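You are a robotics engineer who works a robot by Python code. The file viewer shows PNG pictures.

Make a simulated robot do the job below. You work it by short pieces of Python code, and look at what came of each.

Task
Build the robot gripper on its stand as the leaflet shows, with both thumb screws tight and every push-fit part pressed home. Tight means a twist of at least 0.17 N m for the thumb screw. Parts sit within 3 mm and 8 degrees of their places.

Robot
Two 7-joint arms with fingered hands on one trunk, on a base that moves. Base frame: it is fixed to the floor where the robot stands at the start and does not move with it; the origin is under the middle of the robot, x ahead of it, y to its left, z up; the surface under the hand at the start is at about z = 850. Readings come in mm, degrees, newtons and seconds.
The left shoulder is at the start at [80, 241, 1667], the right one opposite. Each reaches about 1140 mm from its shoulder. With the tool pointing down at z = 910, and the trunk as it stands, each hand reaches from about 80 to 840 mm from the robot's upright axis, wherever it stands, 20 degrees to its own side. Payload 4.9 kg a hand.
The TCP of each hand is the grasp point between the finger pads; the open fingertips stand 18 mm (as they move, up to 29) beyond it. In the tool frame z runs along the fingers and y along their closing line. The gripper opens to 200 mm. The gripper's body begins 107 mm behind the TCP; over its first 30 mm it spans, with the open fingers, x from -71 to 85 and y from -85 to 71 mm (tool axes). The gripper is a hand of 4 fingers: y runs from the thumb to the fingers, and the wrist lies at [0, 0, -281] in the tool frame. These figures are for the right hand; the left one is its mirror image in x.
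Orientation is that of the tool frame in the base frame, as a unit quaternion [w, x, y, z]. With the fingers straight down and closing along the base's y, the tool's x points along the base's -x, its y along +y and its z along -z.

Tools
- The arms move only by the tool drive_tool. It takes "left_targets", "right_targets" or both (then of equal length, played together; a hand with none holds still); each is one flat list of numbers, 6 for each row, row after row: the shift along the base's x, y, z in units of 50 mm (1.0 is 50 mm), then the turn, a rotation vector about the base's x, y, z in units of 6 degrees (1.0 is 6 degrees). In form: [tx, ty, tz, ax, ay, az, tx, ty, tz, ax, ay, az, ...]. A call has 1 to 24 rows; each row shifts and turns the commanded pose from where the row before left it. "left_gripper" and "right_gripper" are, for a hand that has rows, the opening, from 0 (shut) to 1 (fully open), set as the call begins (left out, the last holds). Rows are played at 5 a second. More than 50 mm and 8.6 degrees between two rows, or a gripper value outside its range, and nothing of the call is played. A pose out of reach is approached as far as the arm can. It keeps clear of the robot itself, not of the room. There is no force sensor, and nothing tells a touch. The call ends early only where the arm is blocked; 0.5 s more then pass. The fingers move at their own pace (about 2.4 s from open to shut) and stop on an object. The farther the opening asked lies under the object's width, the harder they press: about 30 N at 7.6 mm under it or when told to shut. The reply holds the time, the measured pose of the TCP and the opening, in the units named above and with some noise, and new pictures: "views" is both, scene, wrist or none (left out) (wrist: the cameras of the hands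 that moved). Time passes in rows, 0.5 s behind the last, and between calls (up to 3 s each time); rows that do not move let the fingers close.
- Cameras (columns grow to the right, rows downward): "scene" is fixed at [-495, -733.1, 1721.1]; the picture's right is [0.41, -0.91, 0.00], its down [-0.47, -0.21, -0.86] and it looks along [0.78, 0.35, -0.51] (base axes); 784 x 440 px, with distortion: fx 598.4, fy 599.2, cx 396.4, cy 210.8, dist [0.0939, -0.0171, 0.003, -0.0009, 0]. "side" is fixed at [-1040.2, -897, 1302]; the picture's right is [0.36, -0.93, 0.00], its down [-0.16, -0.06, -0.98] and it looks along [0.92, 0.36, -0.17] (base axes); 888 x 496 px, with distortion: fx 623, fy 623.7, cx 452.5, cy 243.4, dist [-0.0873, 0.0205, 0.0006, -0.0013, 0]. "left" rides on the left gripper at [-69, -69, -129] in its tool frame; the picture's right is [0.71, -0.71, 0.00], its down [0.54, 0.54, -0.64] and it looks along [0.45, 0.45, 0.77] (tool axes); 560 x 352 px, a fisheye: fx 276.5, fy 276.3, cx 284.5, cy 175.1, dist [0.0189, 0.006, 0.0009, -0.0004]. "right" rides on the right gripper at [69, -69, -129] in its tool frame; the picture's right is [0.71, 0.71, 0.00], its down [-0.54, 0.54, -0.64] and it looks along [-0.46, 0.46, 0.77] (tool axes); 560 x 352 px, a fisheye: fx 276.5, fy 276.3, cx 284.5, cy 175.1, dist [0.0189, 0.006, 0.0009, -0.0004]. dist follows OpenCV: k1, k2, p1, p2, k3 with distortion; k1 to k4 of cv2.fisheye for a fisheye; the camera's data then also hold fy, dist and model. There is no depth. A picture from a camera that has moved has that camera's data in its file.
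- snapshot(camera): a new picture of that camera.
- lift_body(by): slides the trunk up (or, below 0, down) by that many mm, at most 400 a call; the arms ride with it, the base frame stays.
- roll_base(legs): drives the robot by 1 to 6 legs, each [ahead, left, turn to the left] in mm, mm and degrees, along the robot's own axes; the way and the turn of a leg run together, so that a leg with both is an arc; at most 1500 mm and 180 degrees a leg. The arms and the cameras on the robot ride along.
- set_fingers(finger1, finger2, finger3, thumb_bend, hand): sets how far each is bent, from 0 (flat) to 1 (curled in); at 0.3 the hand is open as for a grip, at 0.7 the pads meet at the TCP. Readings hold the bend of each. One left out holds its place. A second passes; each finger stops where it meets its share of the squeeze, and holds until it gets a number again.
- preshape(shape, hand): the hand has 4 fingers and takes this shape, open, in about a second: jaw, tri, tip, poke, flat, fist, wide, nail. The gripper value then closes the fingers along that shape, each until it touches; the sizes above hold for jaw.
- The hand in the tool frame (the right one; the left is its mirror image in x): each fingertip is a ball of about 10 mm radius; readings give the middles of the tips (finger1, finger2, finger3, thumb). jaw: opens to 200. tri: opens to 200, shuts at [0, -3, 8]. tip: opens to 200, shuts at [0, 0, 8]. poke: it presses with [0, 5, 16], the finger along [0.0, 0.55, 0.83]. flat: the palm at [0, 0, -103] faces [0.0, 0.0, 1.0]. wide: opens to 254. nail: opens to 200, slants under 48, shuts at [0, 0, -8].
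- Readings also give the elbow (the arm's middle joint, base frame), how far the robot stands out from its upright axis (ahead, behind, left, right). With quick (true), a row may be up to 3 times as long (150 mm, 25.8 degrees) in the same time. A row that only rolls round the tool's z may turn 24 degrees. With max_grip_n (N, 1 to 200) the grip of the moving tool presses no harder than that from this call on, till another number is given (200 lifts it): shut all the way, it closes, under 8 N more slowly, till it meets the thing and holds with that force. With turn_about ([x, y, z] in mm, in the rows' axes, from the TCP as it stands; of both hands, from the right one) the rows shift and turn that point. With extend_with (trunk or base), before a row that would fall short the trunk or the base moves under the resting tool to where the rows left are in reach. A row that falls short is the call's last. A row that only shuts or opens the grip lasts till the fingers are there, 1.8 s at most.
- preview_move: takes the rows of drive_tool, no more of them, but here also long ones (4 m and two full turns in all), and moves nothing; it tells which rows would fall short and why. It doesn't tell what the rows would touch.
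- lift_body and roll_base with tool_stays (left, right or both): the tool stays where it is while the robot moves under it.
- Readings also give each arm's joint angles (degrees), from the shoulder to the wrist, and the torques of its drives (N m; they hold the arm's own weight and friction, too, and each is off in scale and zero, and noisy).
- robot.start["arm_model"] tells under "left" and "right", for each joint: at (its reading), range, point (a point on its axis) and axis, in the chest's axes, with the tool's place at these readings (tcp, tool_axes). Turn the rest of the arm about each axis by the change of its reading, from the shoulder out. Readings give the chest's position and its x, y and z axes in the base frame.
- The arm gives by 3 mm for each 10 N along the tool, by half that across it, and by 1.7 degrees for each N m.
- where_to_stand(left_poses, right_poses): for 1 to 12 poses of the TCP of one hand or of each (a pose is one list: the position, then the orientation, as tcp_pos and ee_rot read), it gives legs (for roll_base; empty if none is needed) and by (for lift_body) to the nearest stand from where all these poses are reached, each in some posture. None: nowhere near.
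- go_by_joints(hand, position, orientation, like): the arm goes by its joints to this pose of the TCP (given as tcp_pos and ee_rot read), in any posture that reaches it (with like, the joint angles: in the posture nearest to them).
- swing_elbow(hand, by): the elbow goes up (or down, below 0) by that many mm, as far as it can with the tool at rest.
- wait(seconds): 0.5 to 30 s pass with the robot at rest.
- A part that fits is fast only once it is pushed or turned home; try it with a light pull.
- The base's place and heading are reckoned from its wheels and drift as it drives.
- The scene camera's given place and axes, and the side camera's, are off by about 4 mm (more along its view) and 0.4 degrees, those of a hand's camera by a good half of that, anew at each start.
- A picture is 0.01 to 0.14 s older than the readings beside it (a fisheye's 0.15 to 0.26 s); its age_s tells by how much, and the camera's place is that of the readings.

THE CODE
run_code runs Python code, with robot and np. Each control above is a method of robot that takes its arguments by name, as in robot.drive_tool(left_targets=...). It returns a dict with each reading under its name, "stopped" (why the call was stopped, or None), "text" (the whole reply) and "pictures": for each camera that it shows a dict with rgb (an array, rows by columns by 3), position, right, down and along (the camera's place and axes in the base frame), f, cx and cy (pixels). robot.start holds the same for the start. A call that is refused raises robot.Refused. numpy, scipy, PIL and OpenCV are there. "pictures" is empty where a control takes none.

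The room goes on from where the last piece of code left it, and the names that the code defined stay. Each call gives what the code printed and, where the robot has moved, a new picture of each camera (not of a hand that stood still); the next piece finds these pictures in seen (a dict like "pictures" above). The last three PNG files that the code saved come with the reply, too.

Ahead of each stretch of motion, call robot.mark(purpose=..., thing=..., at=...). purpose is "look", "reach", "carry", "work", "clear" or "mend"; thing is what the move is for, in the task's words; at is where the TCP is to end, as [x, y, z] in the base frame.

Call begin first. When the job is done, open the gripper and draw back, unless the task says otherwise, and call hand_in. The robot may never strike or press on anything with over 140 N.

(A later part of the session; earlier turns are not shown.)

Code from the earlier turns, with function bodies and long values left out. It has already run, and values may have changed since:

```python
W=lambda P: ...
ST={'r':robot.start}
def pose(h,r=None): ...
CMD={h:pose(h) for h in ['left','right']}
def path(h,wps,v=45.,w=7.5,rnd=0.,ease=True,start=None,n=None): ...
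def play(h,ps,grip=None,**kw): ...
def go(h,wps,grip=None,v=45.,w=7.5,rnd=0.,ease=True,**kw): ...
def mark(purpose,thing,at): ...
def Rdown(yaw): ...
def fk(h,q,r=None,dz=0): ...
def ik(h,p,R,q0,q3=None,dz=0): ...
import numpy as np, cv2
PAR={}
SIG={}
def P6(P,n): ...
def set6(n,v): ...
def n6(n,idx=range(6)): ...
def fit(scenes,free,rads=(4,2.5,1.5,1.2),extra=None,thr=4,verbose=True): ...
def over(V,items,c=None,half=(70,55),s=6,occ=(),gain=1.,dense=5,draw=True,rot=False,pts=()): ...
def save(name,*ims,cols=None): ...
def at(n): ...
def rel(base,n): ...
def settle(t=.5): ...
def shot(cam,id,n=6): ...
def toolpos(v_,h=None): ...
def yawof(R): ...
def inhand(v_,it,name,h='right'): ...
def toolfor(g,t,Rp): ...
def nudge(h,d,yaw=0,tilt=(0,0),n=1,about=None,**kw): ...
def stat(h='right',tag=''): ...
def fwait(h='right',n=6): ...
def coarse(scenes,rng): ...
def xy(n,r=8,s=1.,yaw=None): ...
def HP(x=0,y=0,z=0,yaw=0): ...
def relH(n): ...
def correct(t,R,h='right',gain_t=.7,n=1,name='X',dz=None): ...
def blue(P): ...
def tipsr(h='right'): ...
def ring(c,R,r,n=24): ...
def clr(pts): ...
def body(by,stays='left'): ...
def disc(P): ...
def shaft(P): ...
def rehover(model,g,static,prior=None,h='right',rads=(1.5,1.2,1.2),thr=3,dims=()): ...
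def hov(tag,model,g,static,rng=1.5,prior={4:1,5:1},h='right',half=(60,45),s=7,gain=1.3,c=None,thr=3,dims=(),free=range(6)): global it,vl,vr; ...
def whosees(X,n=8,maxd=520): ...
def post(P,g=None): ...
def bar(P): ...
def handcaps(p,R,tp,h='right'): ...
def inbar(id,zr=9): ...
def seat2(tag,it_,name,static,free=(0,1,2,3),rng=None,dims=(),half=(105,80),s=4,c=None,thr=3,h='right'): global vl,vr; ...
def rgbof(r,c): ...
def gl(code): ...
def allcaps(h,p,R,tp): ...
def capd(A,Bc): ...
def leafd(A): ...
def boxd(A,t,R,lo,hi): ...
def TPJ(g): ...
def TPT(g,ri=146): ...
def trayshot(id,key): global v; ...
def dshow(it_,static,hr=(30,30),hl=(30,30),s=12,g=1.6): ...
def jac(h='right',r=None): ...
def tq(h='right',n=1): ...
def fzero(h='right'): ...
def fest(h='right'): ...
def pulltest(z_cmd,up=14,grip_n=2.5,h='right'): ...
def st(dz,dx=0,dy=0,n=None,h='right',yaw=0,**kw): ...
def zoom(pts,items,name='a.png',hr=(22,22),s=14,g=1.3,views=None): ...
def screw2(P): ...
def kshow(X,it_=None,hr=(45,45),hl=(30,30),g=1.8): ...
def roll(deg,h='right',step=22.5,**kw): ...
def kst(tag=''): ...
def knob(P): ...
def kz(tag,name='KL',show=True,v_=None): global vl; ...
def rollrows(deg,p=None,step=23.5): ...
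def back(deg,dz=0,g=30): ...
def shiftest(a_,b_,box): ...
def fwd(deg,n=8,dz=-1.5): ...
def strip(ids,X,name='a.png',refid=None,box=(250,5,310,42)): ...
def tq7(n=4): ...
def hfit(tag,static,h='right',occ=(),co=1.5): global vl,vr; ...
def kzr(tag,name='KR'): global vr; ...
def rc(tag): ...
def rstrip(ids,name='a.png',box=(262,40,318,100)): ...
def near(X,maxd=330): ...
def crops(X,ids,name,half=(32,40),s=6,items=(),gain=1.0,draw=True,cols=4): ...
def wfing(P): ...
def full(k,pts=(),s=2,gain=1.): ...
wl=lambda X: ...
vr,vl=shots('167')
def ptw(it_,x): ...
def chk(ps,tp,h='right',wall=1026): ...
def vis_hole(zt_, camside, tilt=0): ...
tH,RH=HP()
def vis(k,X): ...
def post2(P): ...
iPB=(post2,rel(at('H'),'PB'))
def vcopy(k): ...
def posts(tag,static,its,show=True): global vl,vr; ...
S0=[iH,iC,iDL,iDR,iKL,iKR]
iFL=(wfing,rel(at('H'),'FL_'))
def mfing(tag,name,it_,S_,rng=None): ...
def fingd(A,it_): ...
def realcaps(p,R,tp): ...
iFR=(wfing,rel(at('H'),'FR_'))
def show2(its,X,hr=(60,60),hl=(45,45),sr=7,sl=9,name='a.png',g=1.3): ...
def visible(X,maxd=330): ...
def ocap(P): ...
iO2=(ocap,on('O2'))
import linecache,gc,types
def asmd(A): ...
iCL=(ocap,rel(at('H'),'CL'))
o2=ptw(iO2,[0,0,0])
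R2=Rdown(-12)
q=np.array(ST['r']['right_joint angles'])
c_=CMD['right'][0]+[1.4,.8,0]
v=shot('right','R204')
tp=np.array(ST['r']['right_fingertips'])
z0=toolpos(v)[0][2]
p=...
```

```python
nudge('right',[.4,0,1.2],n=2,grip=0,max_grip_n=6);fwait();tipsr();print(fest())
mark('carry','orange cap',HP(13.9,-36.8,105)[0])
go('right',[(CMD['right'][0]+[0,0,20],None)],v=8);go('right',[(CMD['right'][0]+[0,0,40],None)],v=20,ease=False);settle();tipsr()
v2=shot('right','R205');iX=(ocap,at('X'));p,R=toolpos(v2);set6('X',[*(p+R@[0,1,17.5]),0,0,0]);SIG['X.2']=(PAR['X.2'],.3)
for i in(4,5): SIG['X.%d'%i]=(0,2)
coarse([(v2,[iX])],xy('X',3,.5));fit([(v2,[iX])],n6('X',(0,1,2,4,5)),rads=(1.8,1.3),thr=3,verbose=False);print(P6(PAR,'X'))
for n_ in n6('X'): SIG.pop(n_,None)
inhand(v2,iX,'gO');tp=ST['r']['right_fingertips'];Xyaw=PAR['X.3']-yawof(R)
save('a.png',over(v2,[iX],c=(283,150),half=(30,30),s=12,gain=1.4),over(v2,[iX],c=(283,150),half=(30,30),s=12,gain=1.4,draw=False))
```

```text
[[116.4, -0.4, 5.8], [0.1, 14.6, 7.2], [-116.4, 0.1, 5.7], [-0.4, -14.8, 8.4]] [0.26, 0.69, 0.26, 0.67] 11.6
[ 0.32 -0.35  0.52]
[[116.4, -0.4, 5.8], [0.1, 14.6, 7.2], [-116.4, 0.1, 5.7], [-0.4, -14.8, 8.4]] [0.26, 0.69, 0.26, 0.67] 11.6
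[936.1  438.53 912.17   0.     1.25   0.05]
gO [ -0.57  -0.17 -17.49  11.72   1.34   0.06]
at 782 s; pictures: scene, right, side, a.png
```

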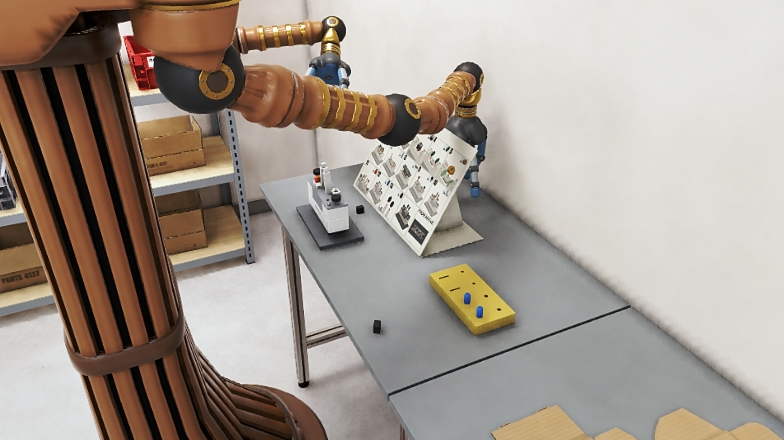

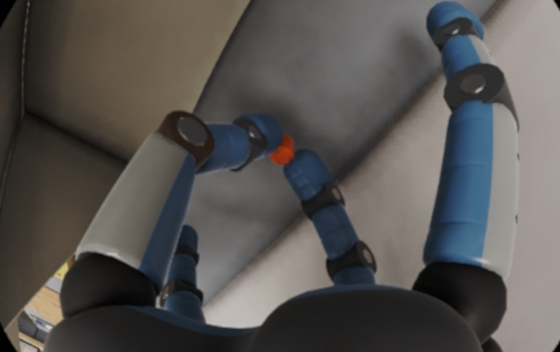

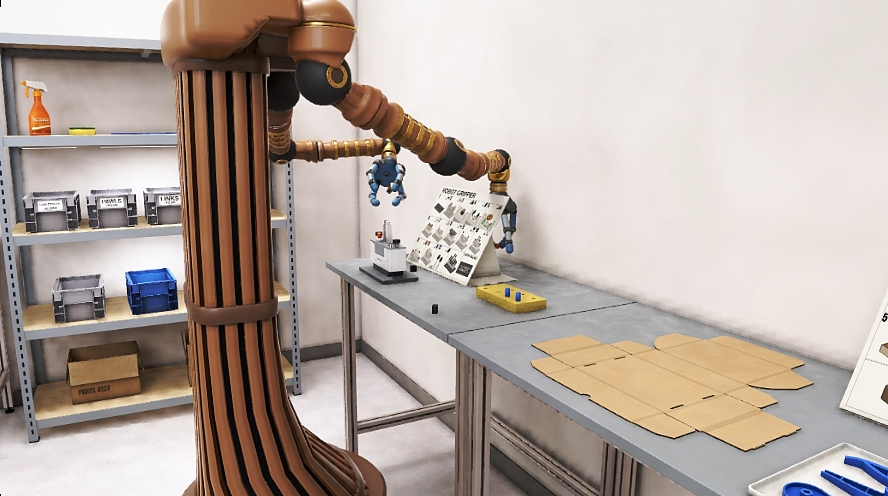

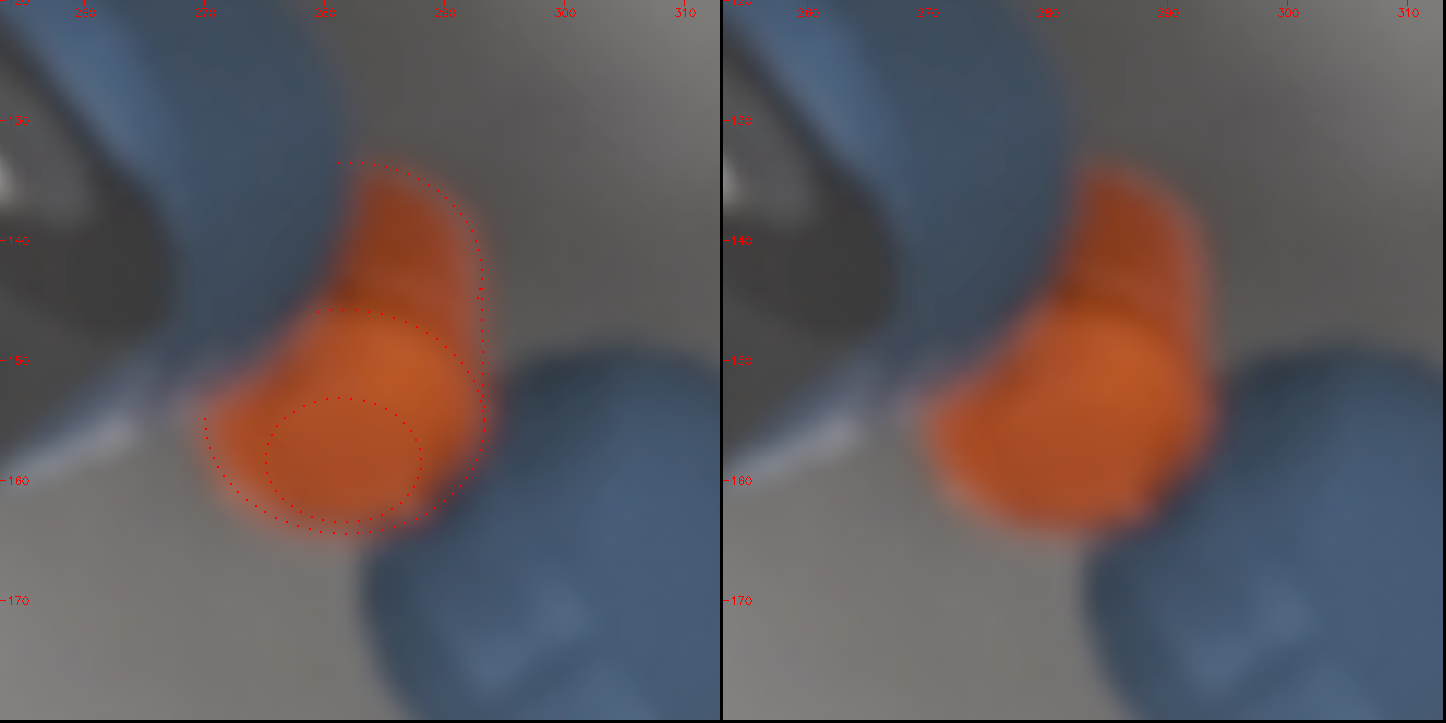

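```python
r=body(238);tipsr();stat('left')
t_,R_=HP(13.8,-36.8,98.3,27+Xyaw);pt,Rt=toolfor('gO',t_,R_);TC=np.array([0.5,4.4,-1.5]);pc=pt-TC;print(pt,yawof(Rt),CMD['right'][0])
wps=[([760,420,1172],Rdown(2)),(np.r_[pc[:2]+[25,-3],1100],Rt),(np.r_[pc[:2],1050],Rt),(pc,Rt)]
ps=path('right',wps,rnd=.8,v=40);m=chk(ps,tp);ma=[round(asmd(allcaps('right',*x,tp))) for x in ps];print(ma)
if m[0]>12 and m[2]>15 and min(ma)>4:
    play('right',ps);settle();stat();tipsr()
    SF=S0+[iFL,iFR,iCL]
    hov('206',ocap,'gO',SF+[iPB],rng=1.5,half=(35,35),s=12,free=(0,1,2,4,5),prior={2:1,4:1.5,5:1.5})
```

```text
None [304.5, 140.5, 1666.5] {'left': array([ 1.6,  0.3, -1.5]), 'right': array([  1. ,   0.1, 236.9])}
[[116.4, -0.4, 5.8], [0.1, 14.6, 7.2], [-116.4, 0.1, 5.7], [-0.4, -14.8, 8.4]] [0.26, 0.69, 0.26, 0.67] 11.6
 t 785.8 cmd [ 622.28  690.6  1089.99] err [ 0.96 -0.68 -2.69] rot [-0.3  0.3  0. ] gap 70.5 tq [  1.44 -25.74   7.89   6.58   1.26  -0.92   0.05]
[546.91 417.71 999.86] 25.17177813420743 [ 936.92  437.08 1169.2 ]
clear leaflet 34 wall 37 other hand 101
[361, 329, 298, 269, 236, 201, 164, 127, 92, 69, 43, 20, 13, 10]
 t 790.3 cmd [ 546.41  413.31 1001.36] err [ 1.07  2.86 -0.66] rot [-0.2  0.2  0.3] gap 11.6 tq [ 0.96 12.7   5.79  7.2  -0.32 -0.19 -0.27]
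[[116.6, -0.2, 6.8], [0.5, 13.7, 8.2], [-116.4, 0.1, 5.7], [-0.2, -14.0, 6.9]] [0.26, 0.69, 0.26, 0.68] 11.6
gO [ -0.52  -0.6  -18.33  11.78   0.19   1.09]
rel [ 15.35 -38.2   96.17  38.87  -1.74   0.72] tool-cmd [ 1.88  3.42 -2.8 ] {}
at 790 s; pictures: scene, right, side, a.png
```

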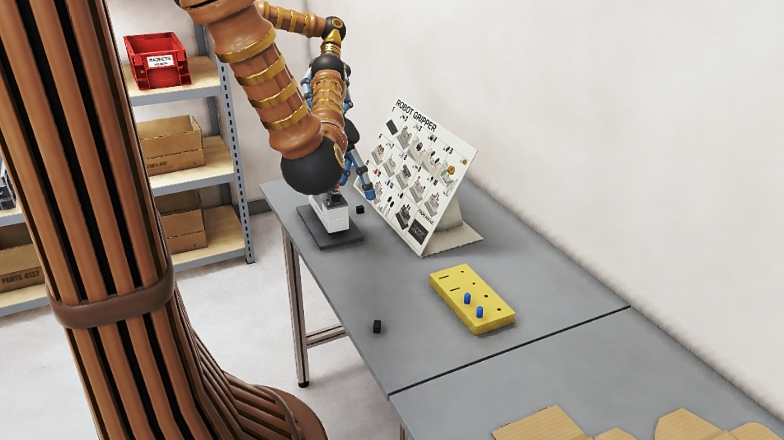

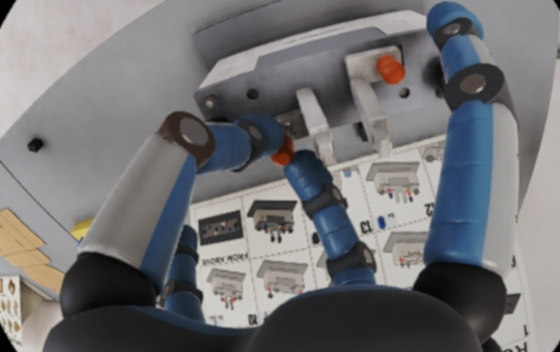

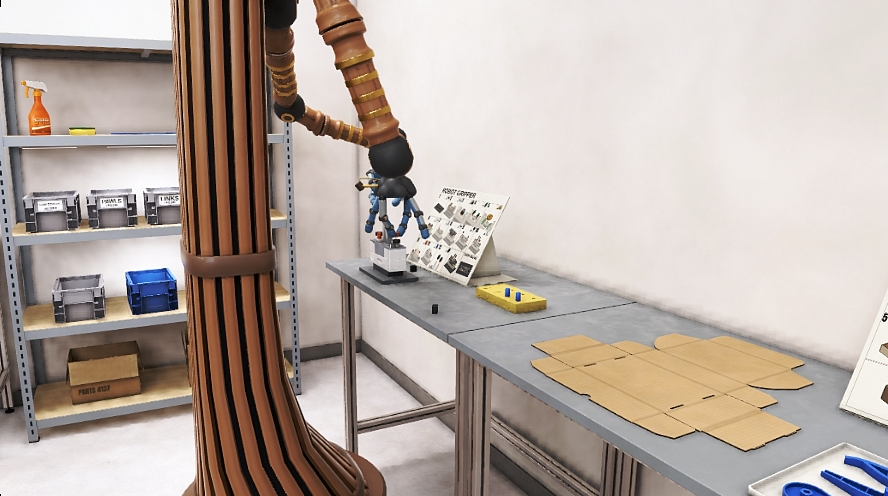

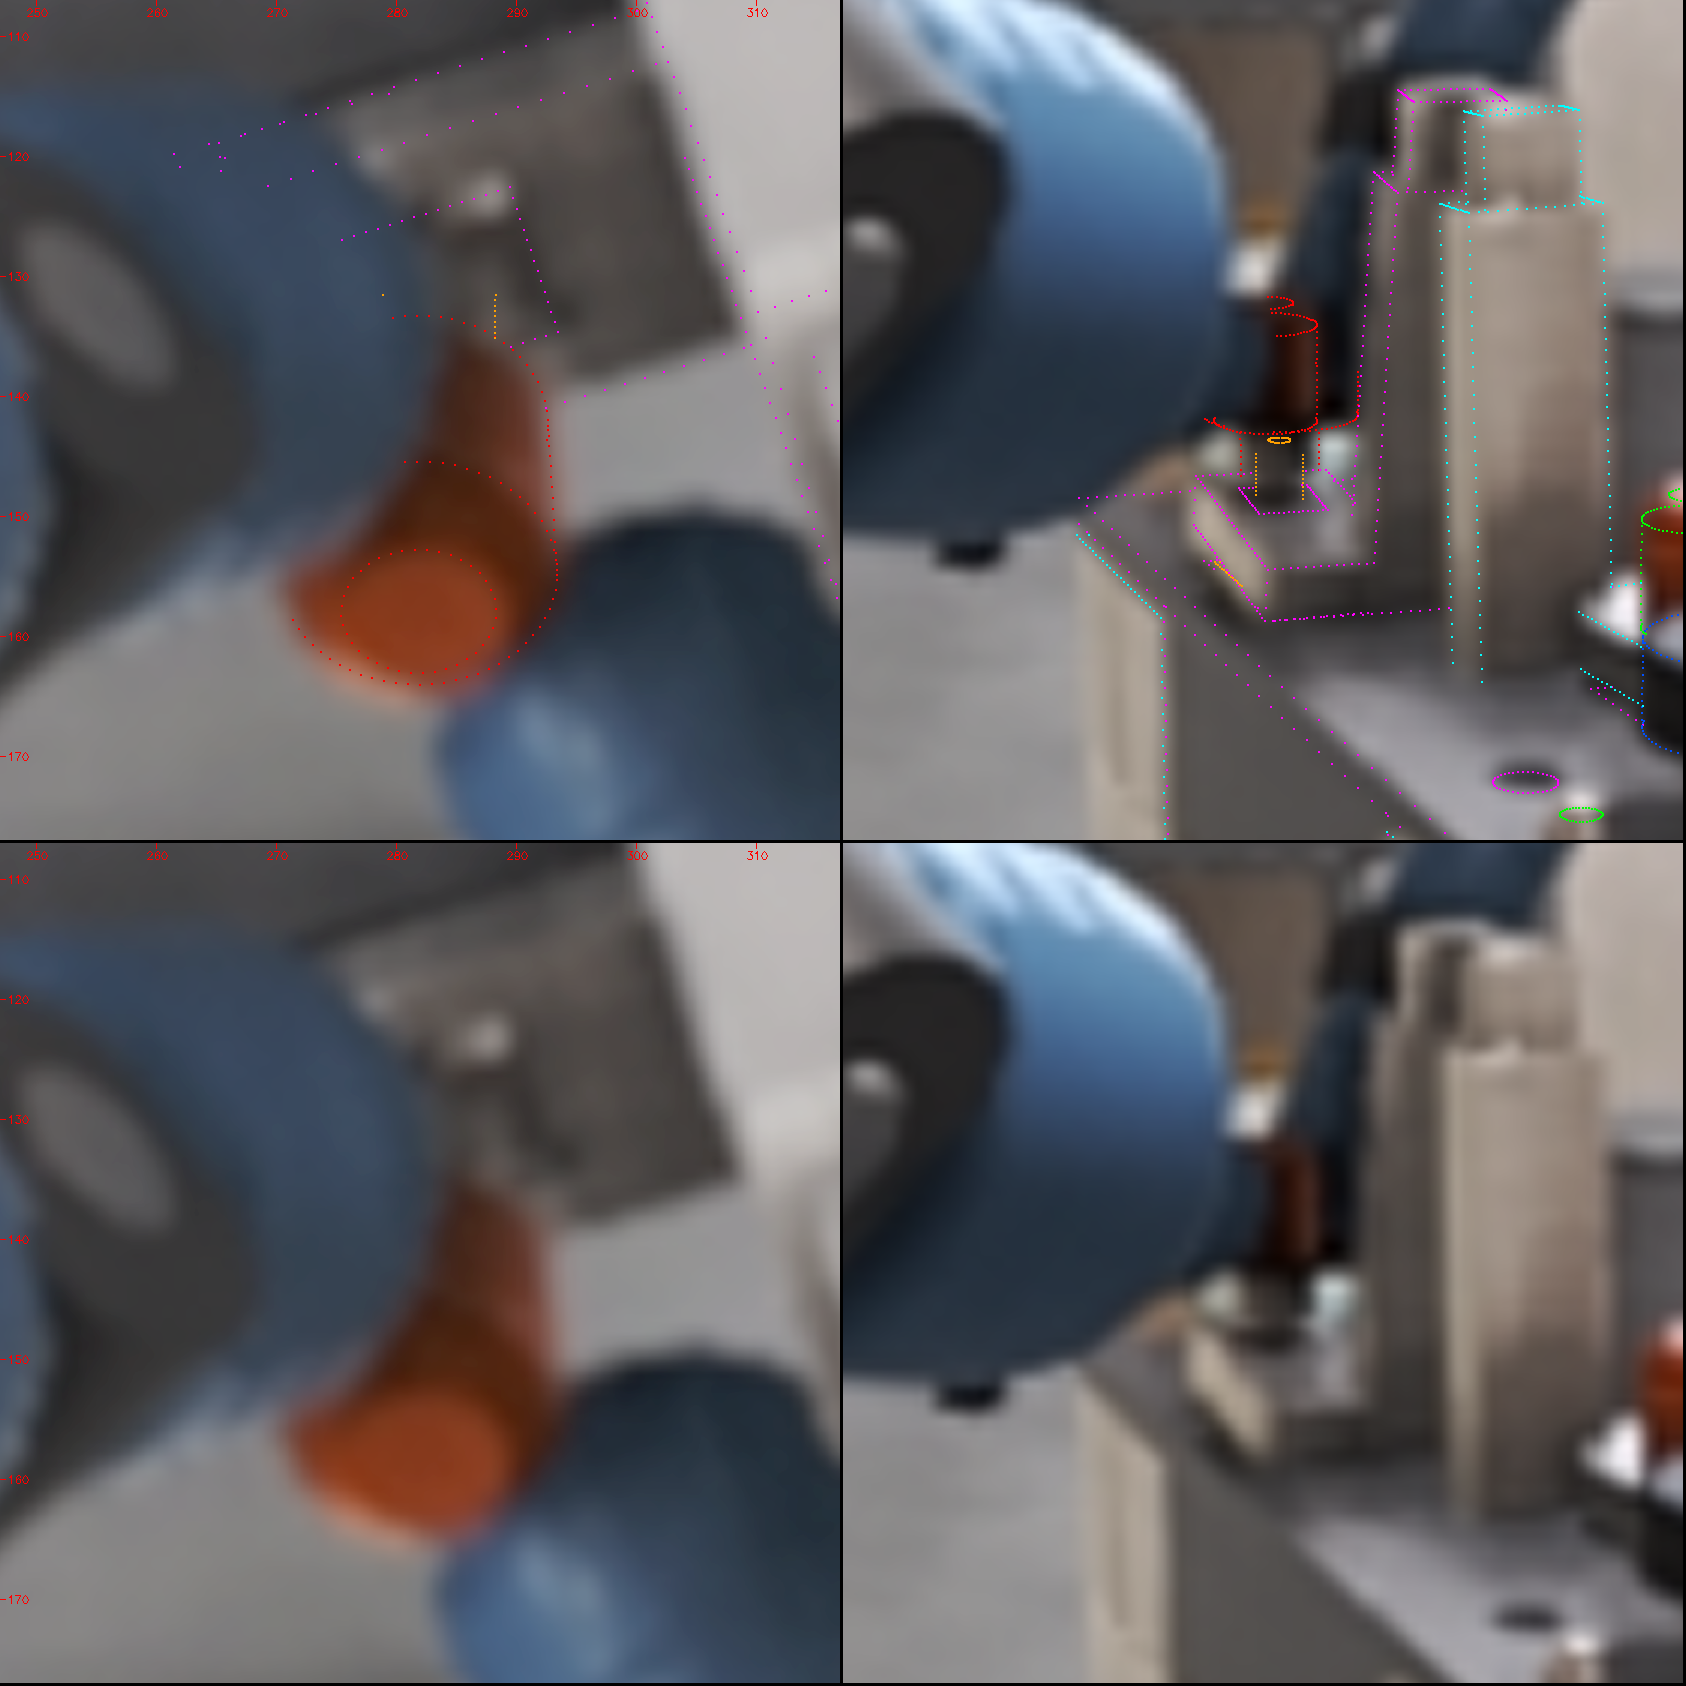

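```python
set6('PB',[14.1,-36.9,0,0,0,0])
t_,R_=HP(14.1,-36.9,96.3,relH('X')[3]);w1=correct(t_,R_,gain_t=.4);play('right',path('right',[w1],n=2,ease=False));settle();stat()
hov('207',ocap,'gO',SF+[iPB],rng=1,half=(35,35),s=12,free=(0,1,2,4,5),prior={2:.7,4:1.5,5:1.5})
```

```text
corr [-1.21  1.34  0.13] [ 1.72 -0.78  0.  ]
 t 791.6 cmd [ 545.08  414.4  1001.45] err [0.35 2.81 0.15] rot [-0.4 -0.   0.3] gap 11.6 tq [ 0.53 12.79  6.32  6.87 -0.23 -0.18 -0.26]
gO [ -0.13  -0.81 -19.06  11.79   0.3    1.57]
rel [ 13.61 -37.32  96.04  38.94  -1.29   0.7 ] tool-cmd [ 0.86  3.12 -2.3 ] {}
at 792 s; pictures: scene, side, a.png
```

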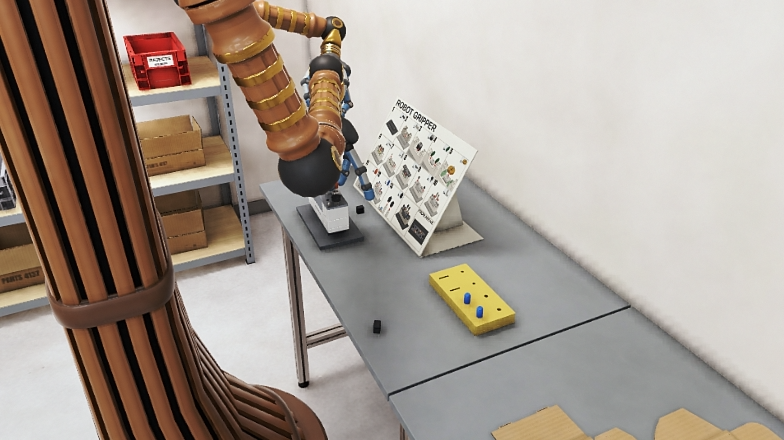

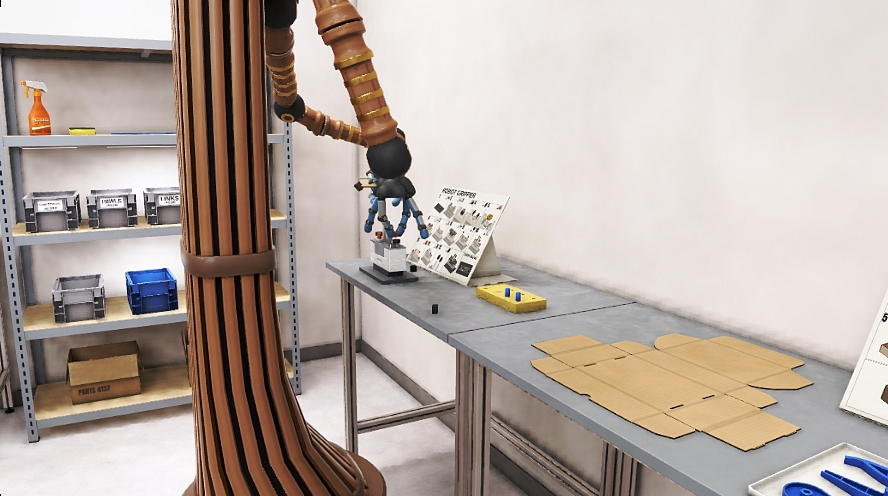

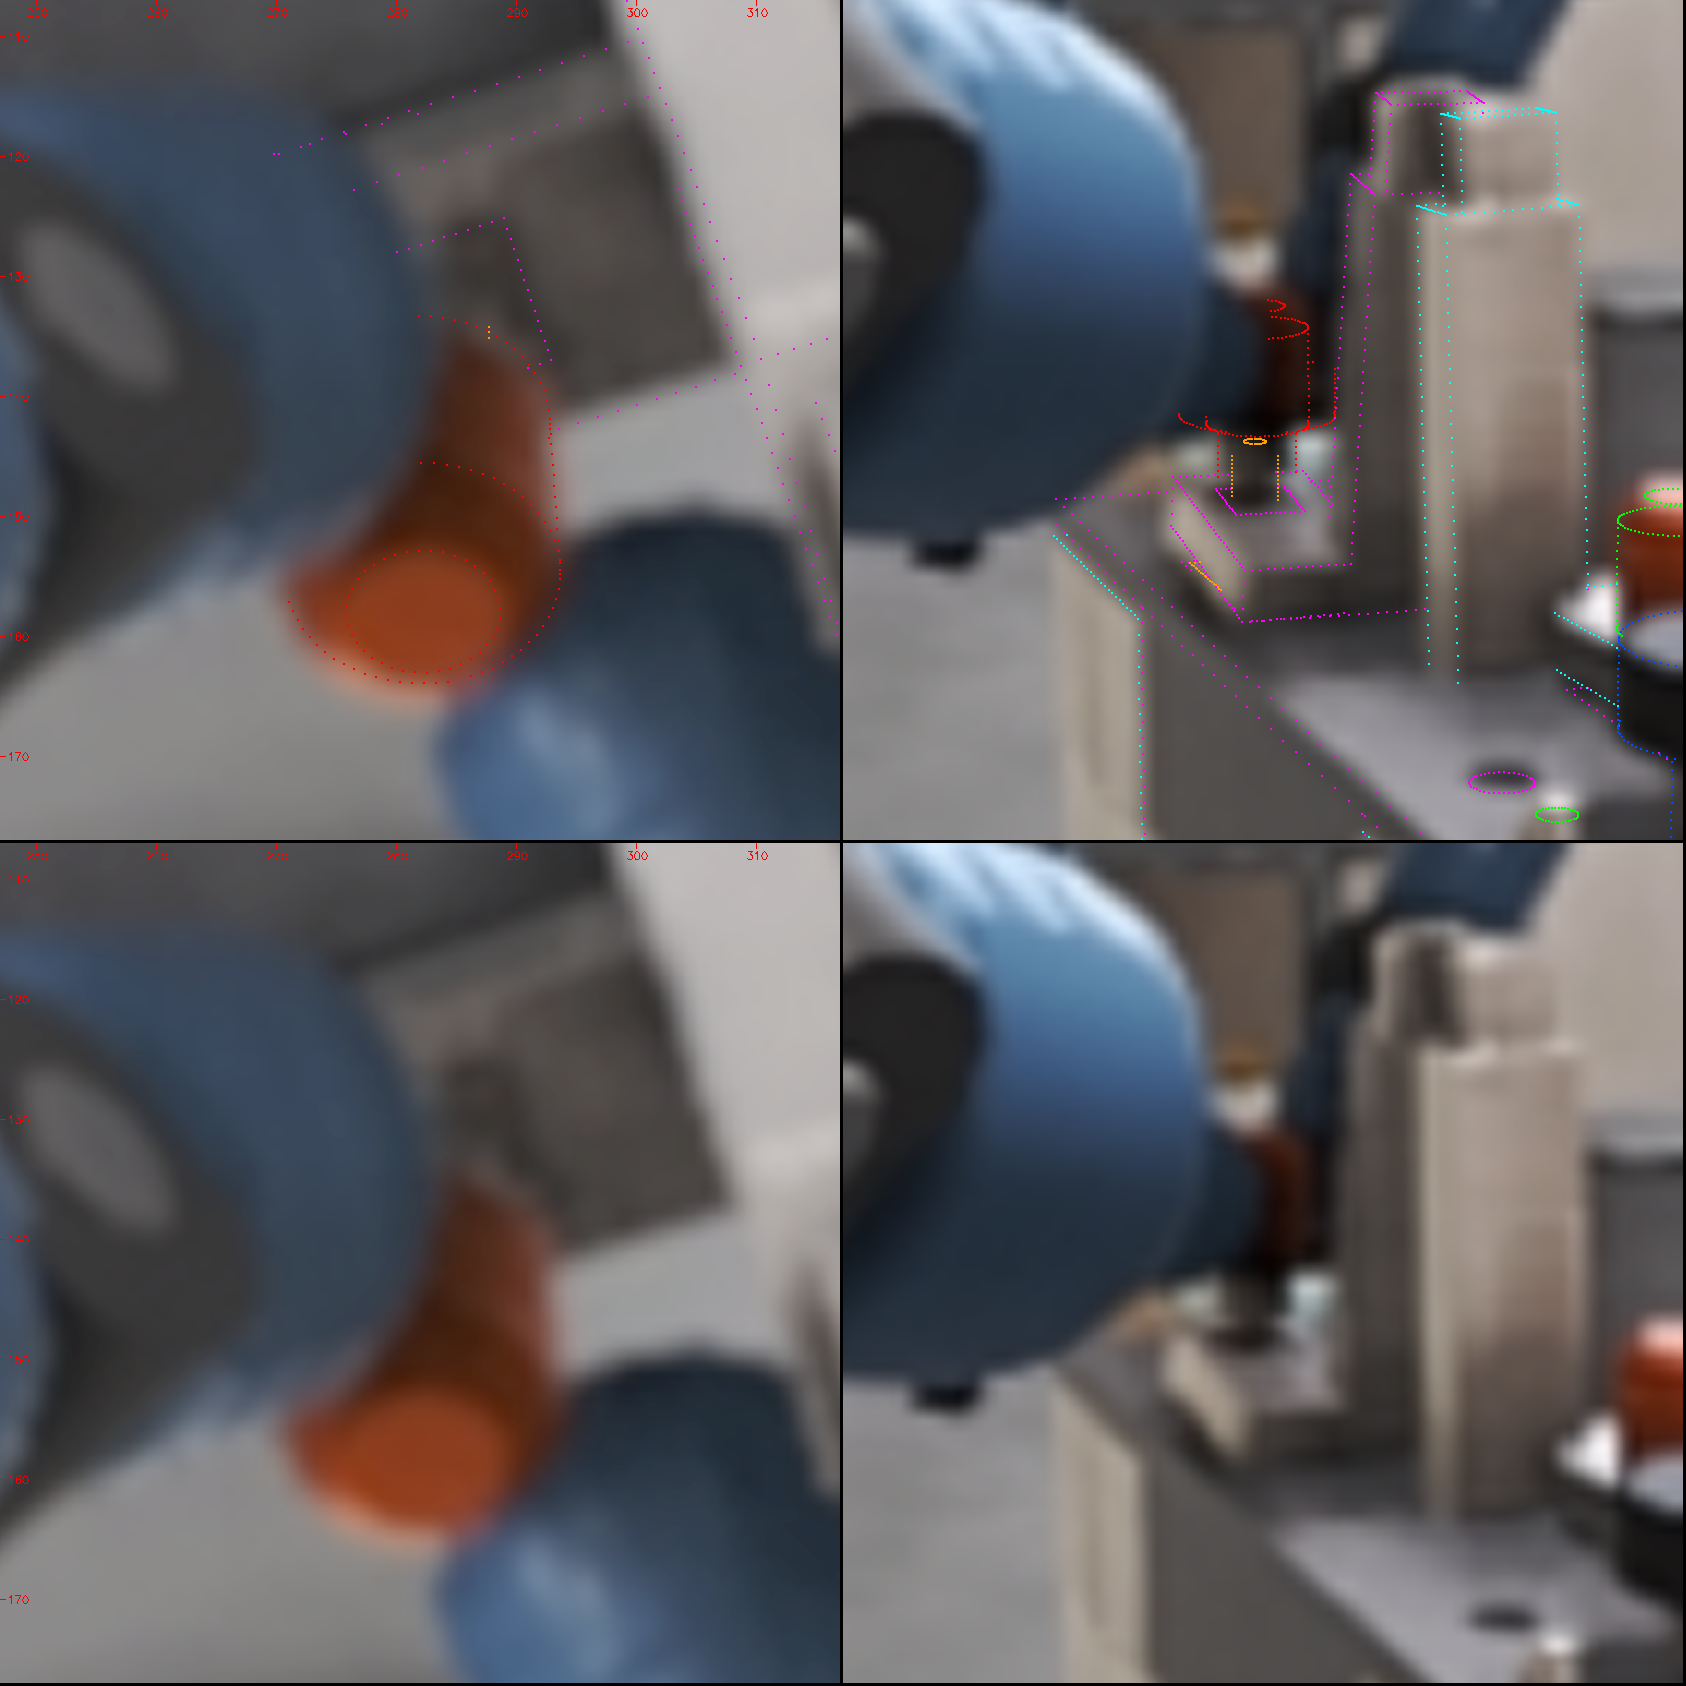

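```python
fzero();F=st(-3,.4,.2)
for i in range(3):
    F=st(-3.2)
    if F>2.5: break
settle();print(fest());tipsr()
hov('208',ocap,'gO',SF,rng={'X.2':(3,.5),'X.4':(8,4),'X.5':(8,4)},half=(35,35),s=12,free=(0,1,2,4,5),prior={2:1,4:2.5,5:2.5})
```

```text
cmdz 998.4 z 998.6 yield 0.2 F [1.3 0.4 0.1] gap 11.6 xyerr [0.9 2.1]
cmdz 995.2 z 995.0 yield -0.2 F [ 0.9  0.8 -0.1] gap 11.6 xyerr [-0.5  2.7]
cmdz 992.0 z 991.5 yield -0.5 F [ 1.7  1.1 -0.4] gap 11.7 xyerr [-0.3  3.4]
cmdz 988.8 z 988.9 yield 0.1 F [1.2 1.3 0.5] gap 12.0 xyerr [-0.1  1.4]
[1.26 1.71 0.95]
[[116.6, -0.2, 6.8], [1.5, 14.3, 7.0], [-116.4, 0.1, 5.7], [-0.2, -14.0, 6.9]] [0.26, 0.69, 0.26, 0.68] 12.0
gO [ -0.51   1.11 -15.02  11.82  -2.43  -0.73]
rel [ 12.42 -37.12  86.81  38.96  -1.8   -2.79] tool-cmd [ 0.45  1.29 -2.92] {}
at 794 s; pictures: scene, right, side, a.png
```

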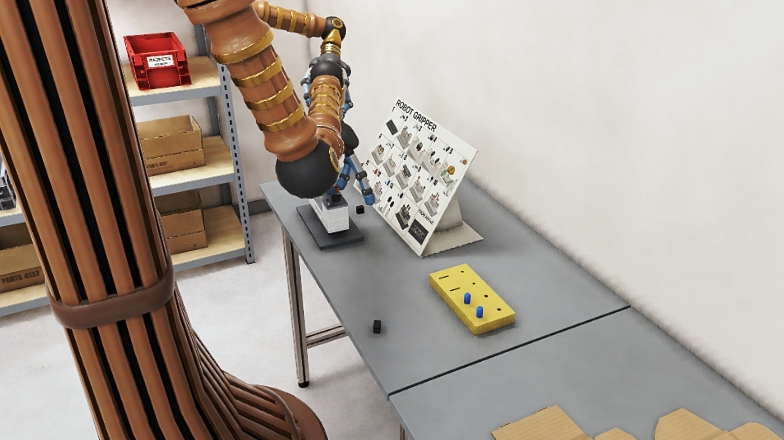

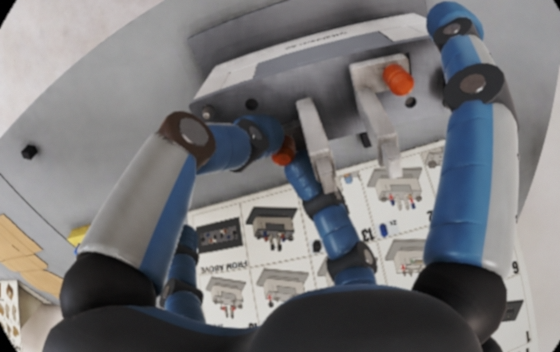

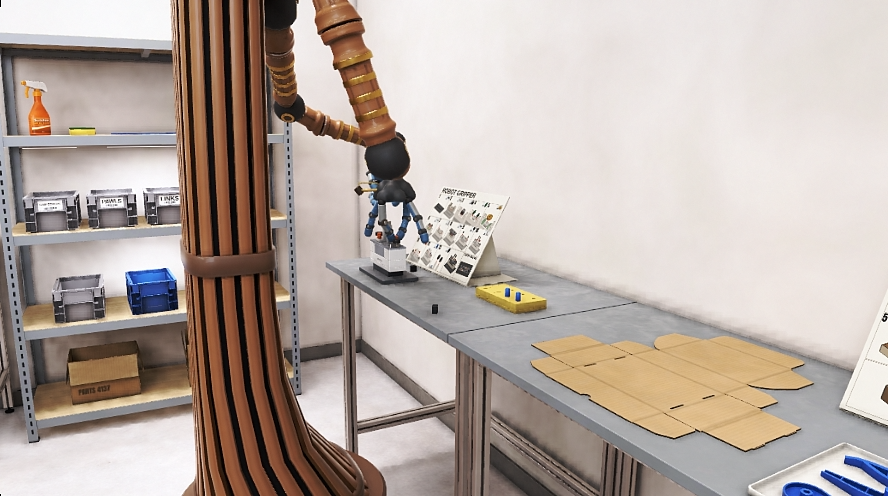

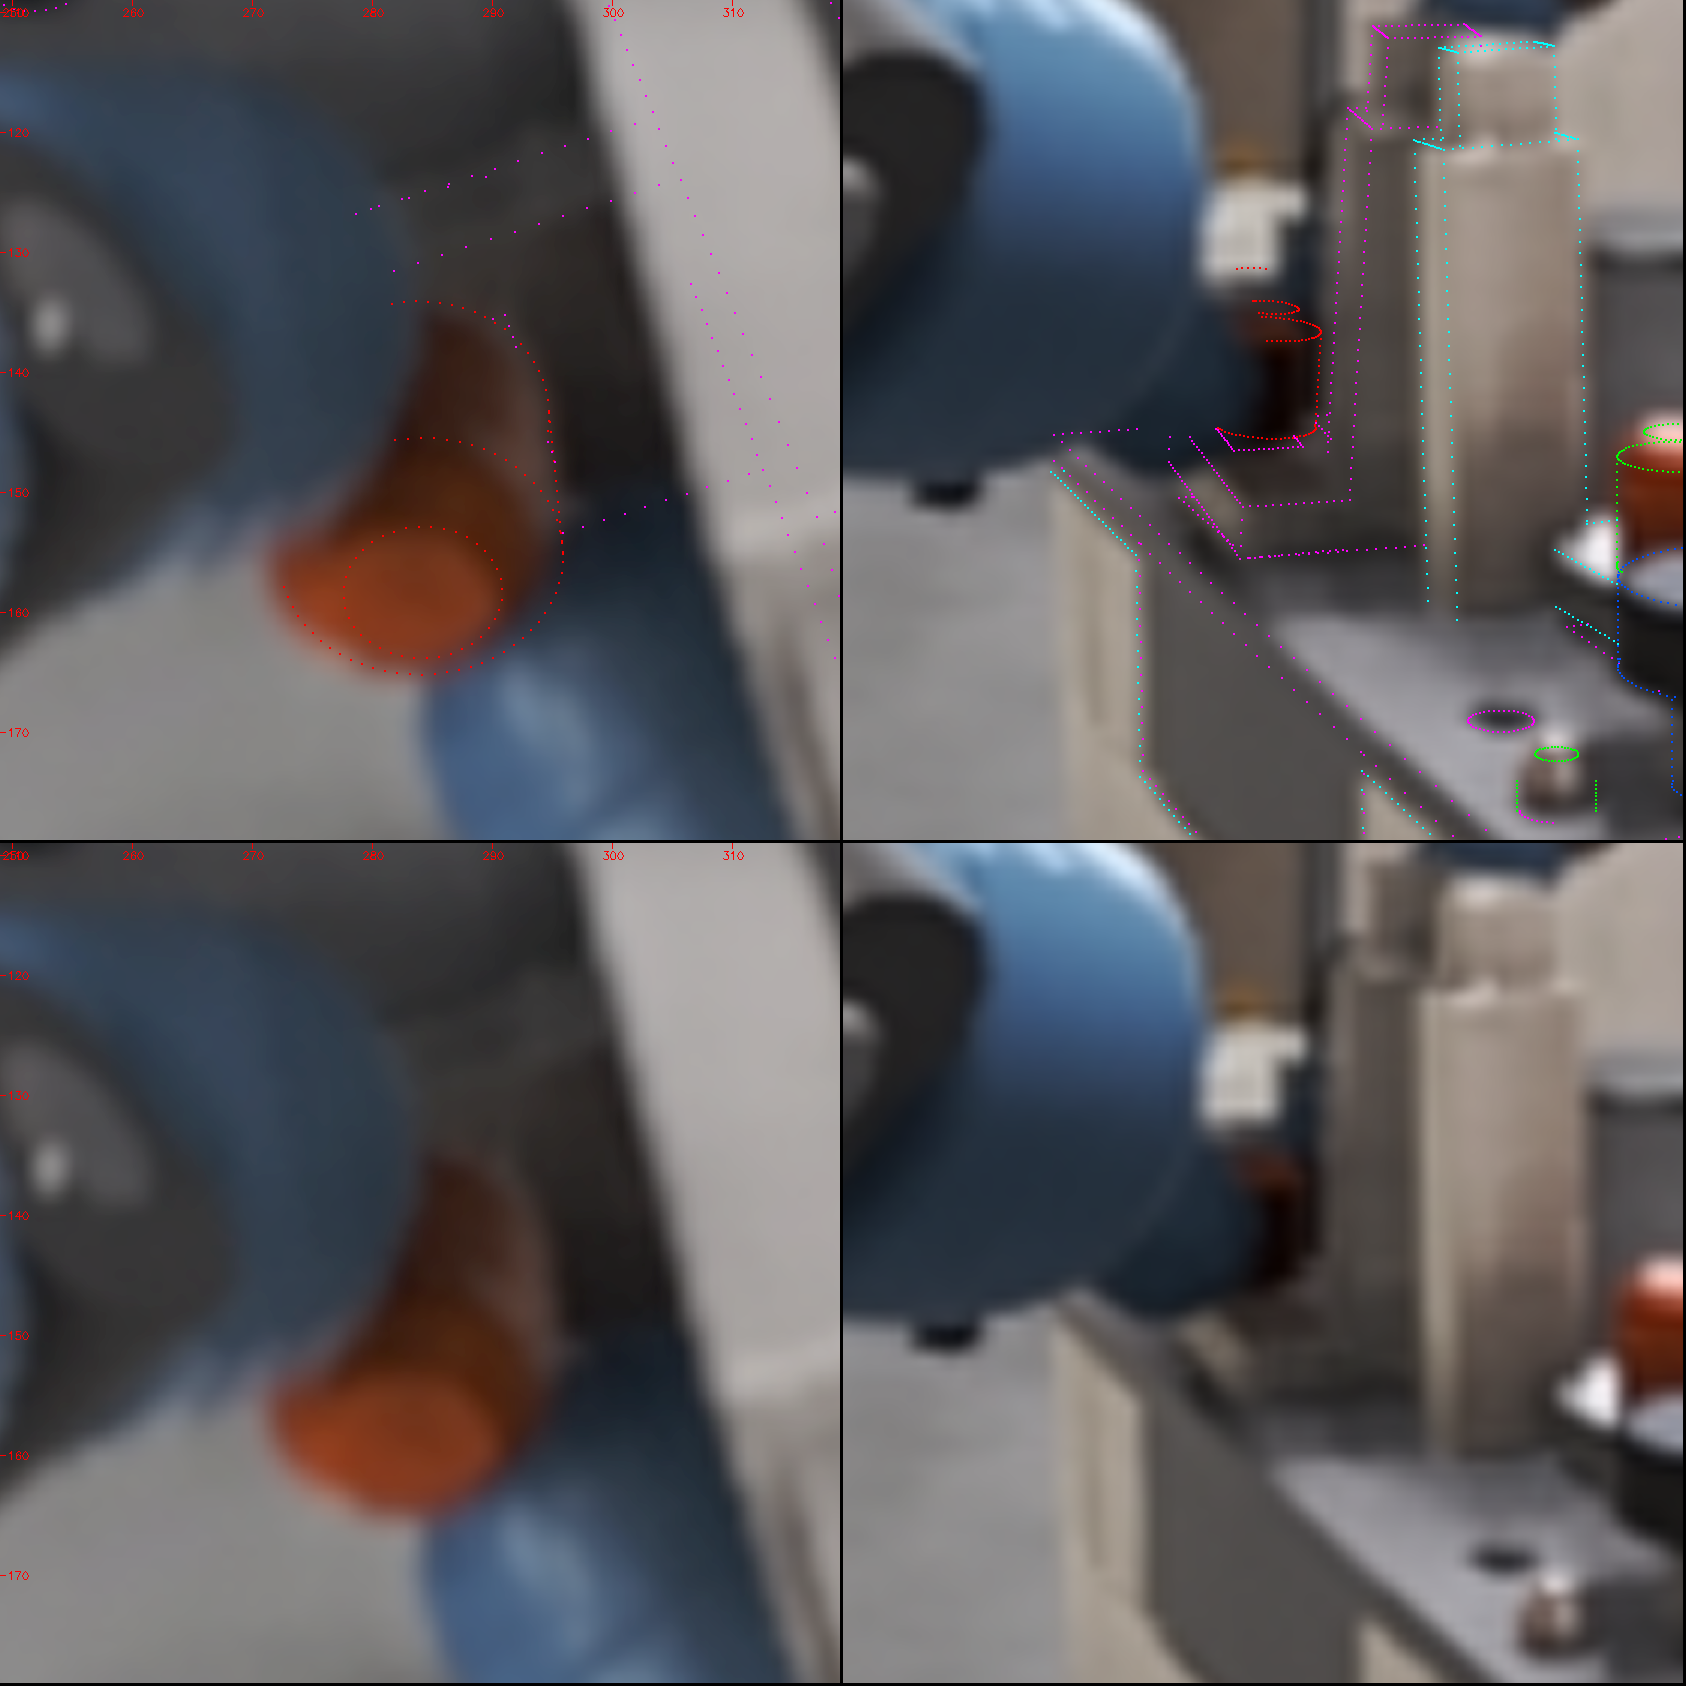

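```python
mark('work','orange cap',CMD['right'][0]+[0,0,12])
st(-2.2)
c_=CMD['right'][0];nudge('right',[0,0,1.5],n=1,grip=21/200);fwait();tipsr()
go('right',[(c_+[0,0,15],None),(np.r_[c_[:2]+[-1.2,.3],1008],None)],v=10)
play('right',[CMD['right']]*2,grip=0,max_grip_n=200);fwait();tipsr();fzero()
set6('CR',[14,-37,85.5,0,0,0]);iCR=(ocap,rel(at('H'),'CR'))
posts('209',S0+[iCL],[iCR,iFL,iFR]);p,R=toolpos(vr);tp=np.array(ST['r']['right_fingertips']);print('tool in H',(p-tH)@RH,'mid',(p+R@(tp[1]+tp[3])/2-tH)@RH)
fit([(vr,[iCR],S0),(vl,[iCR],S0)],n6('CR',(0,1,2)),rads=(1.8,1.3,1.2),thr=3,verbose=False);print(P6(PAR,'CR'))
show2([iCR,iFL,iFR]+S0,HP(14,-37,97)[0],hr=(35,35),hl=(30,30),sr=12,sl=14,g=1.6)
```

```text
cmdz 986.6 z 986.5 yield -0.1 F [1.7 0.4 2.9] gap 12.0 xyerr [-0.   2.2]
[[146.0, 0.1, -12.6], [-0.2, 19.9, 8.4], [-145.5, 0.3, -12.2], [-0.5, -19.8, 8.8]] [0.0, 0.66, 0.0, 0.66] 20.4
[[114.7, -0.3, 6.0], [0.1, 7.1, 7.4], [-114.5, 0.3, 5.4], [0.1, -4.9, 6.9]] [0.26, 0.71, 0.26, 0.7] 0.0
tool in H [ 12.45 -36.43 120.8 ] mid [ 13.5  -35.91 113.66]
[ 13.49 -37.51  84.66   0.     0.     0.  ]
at 801 s; pictures: scene, right, side, a.png
```

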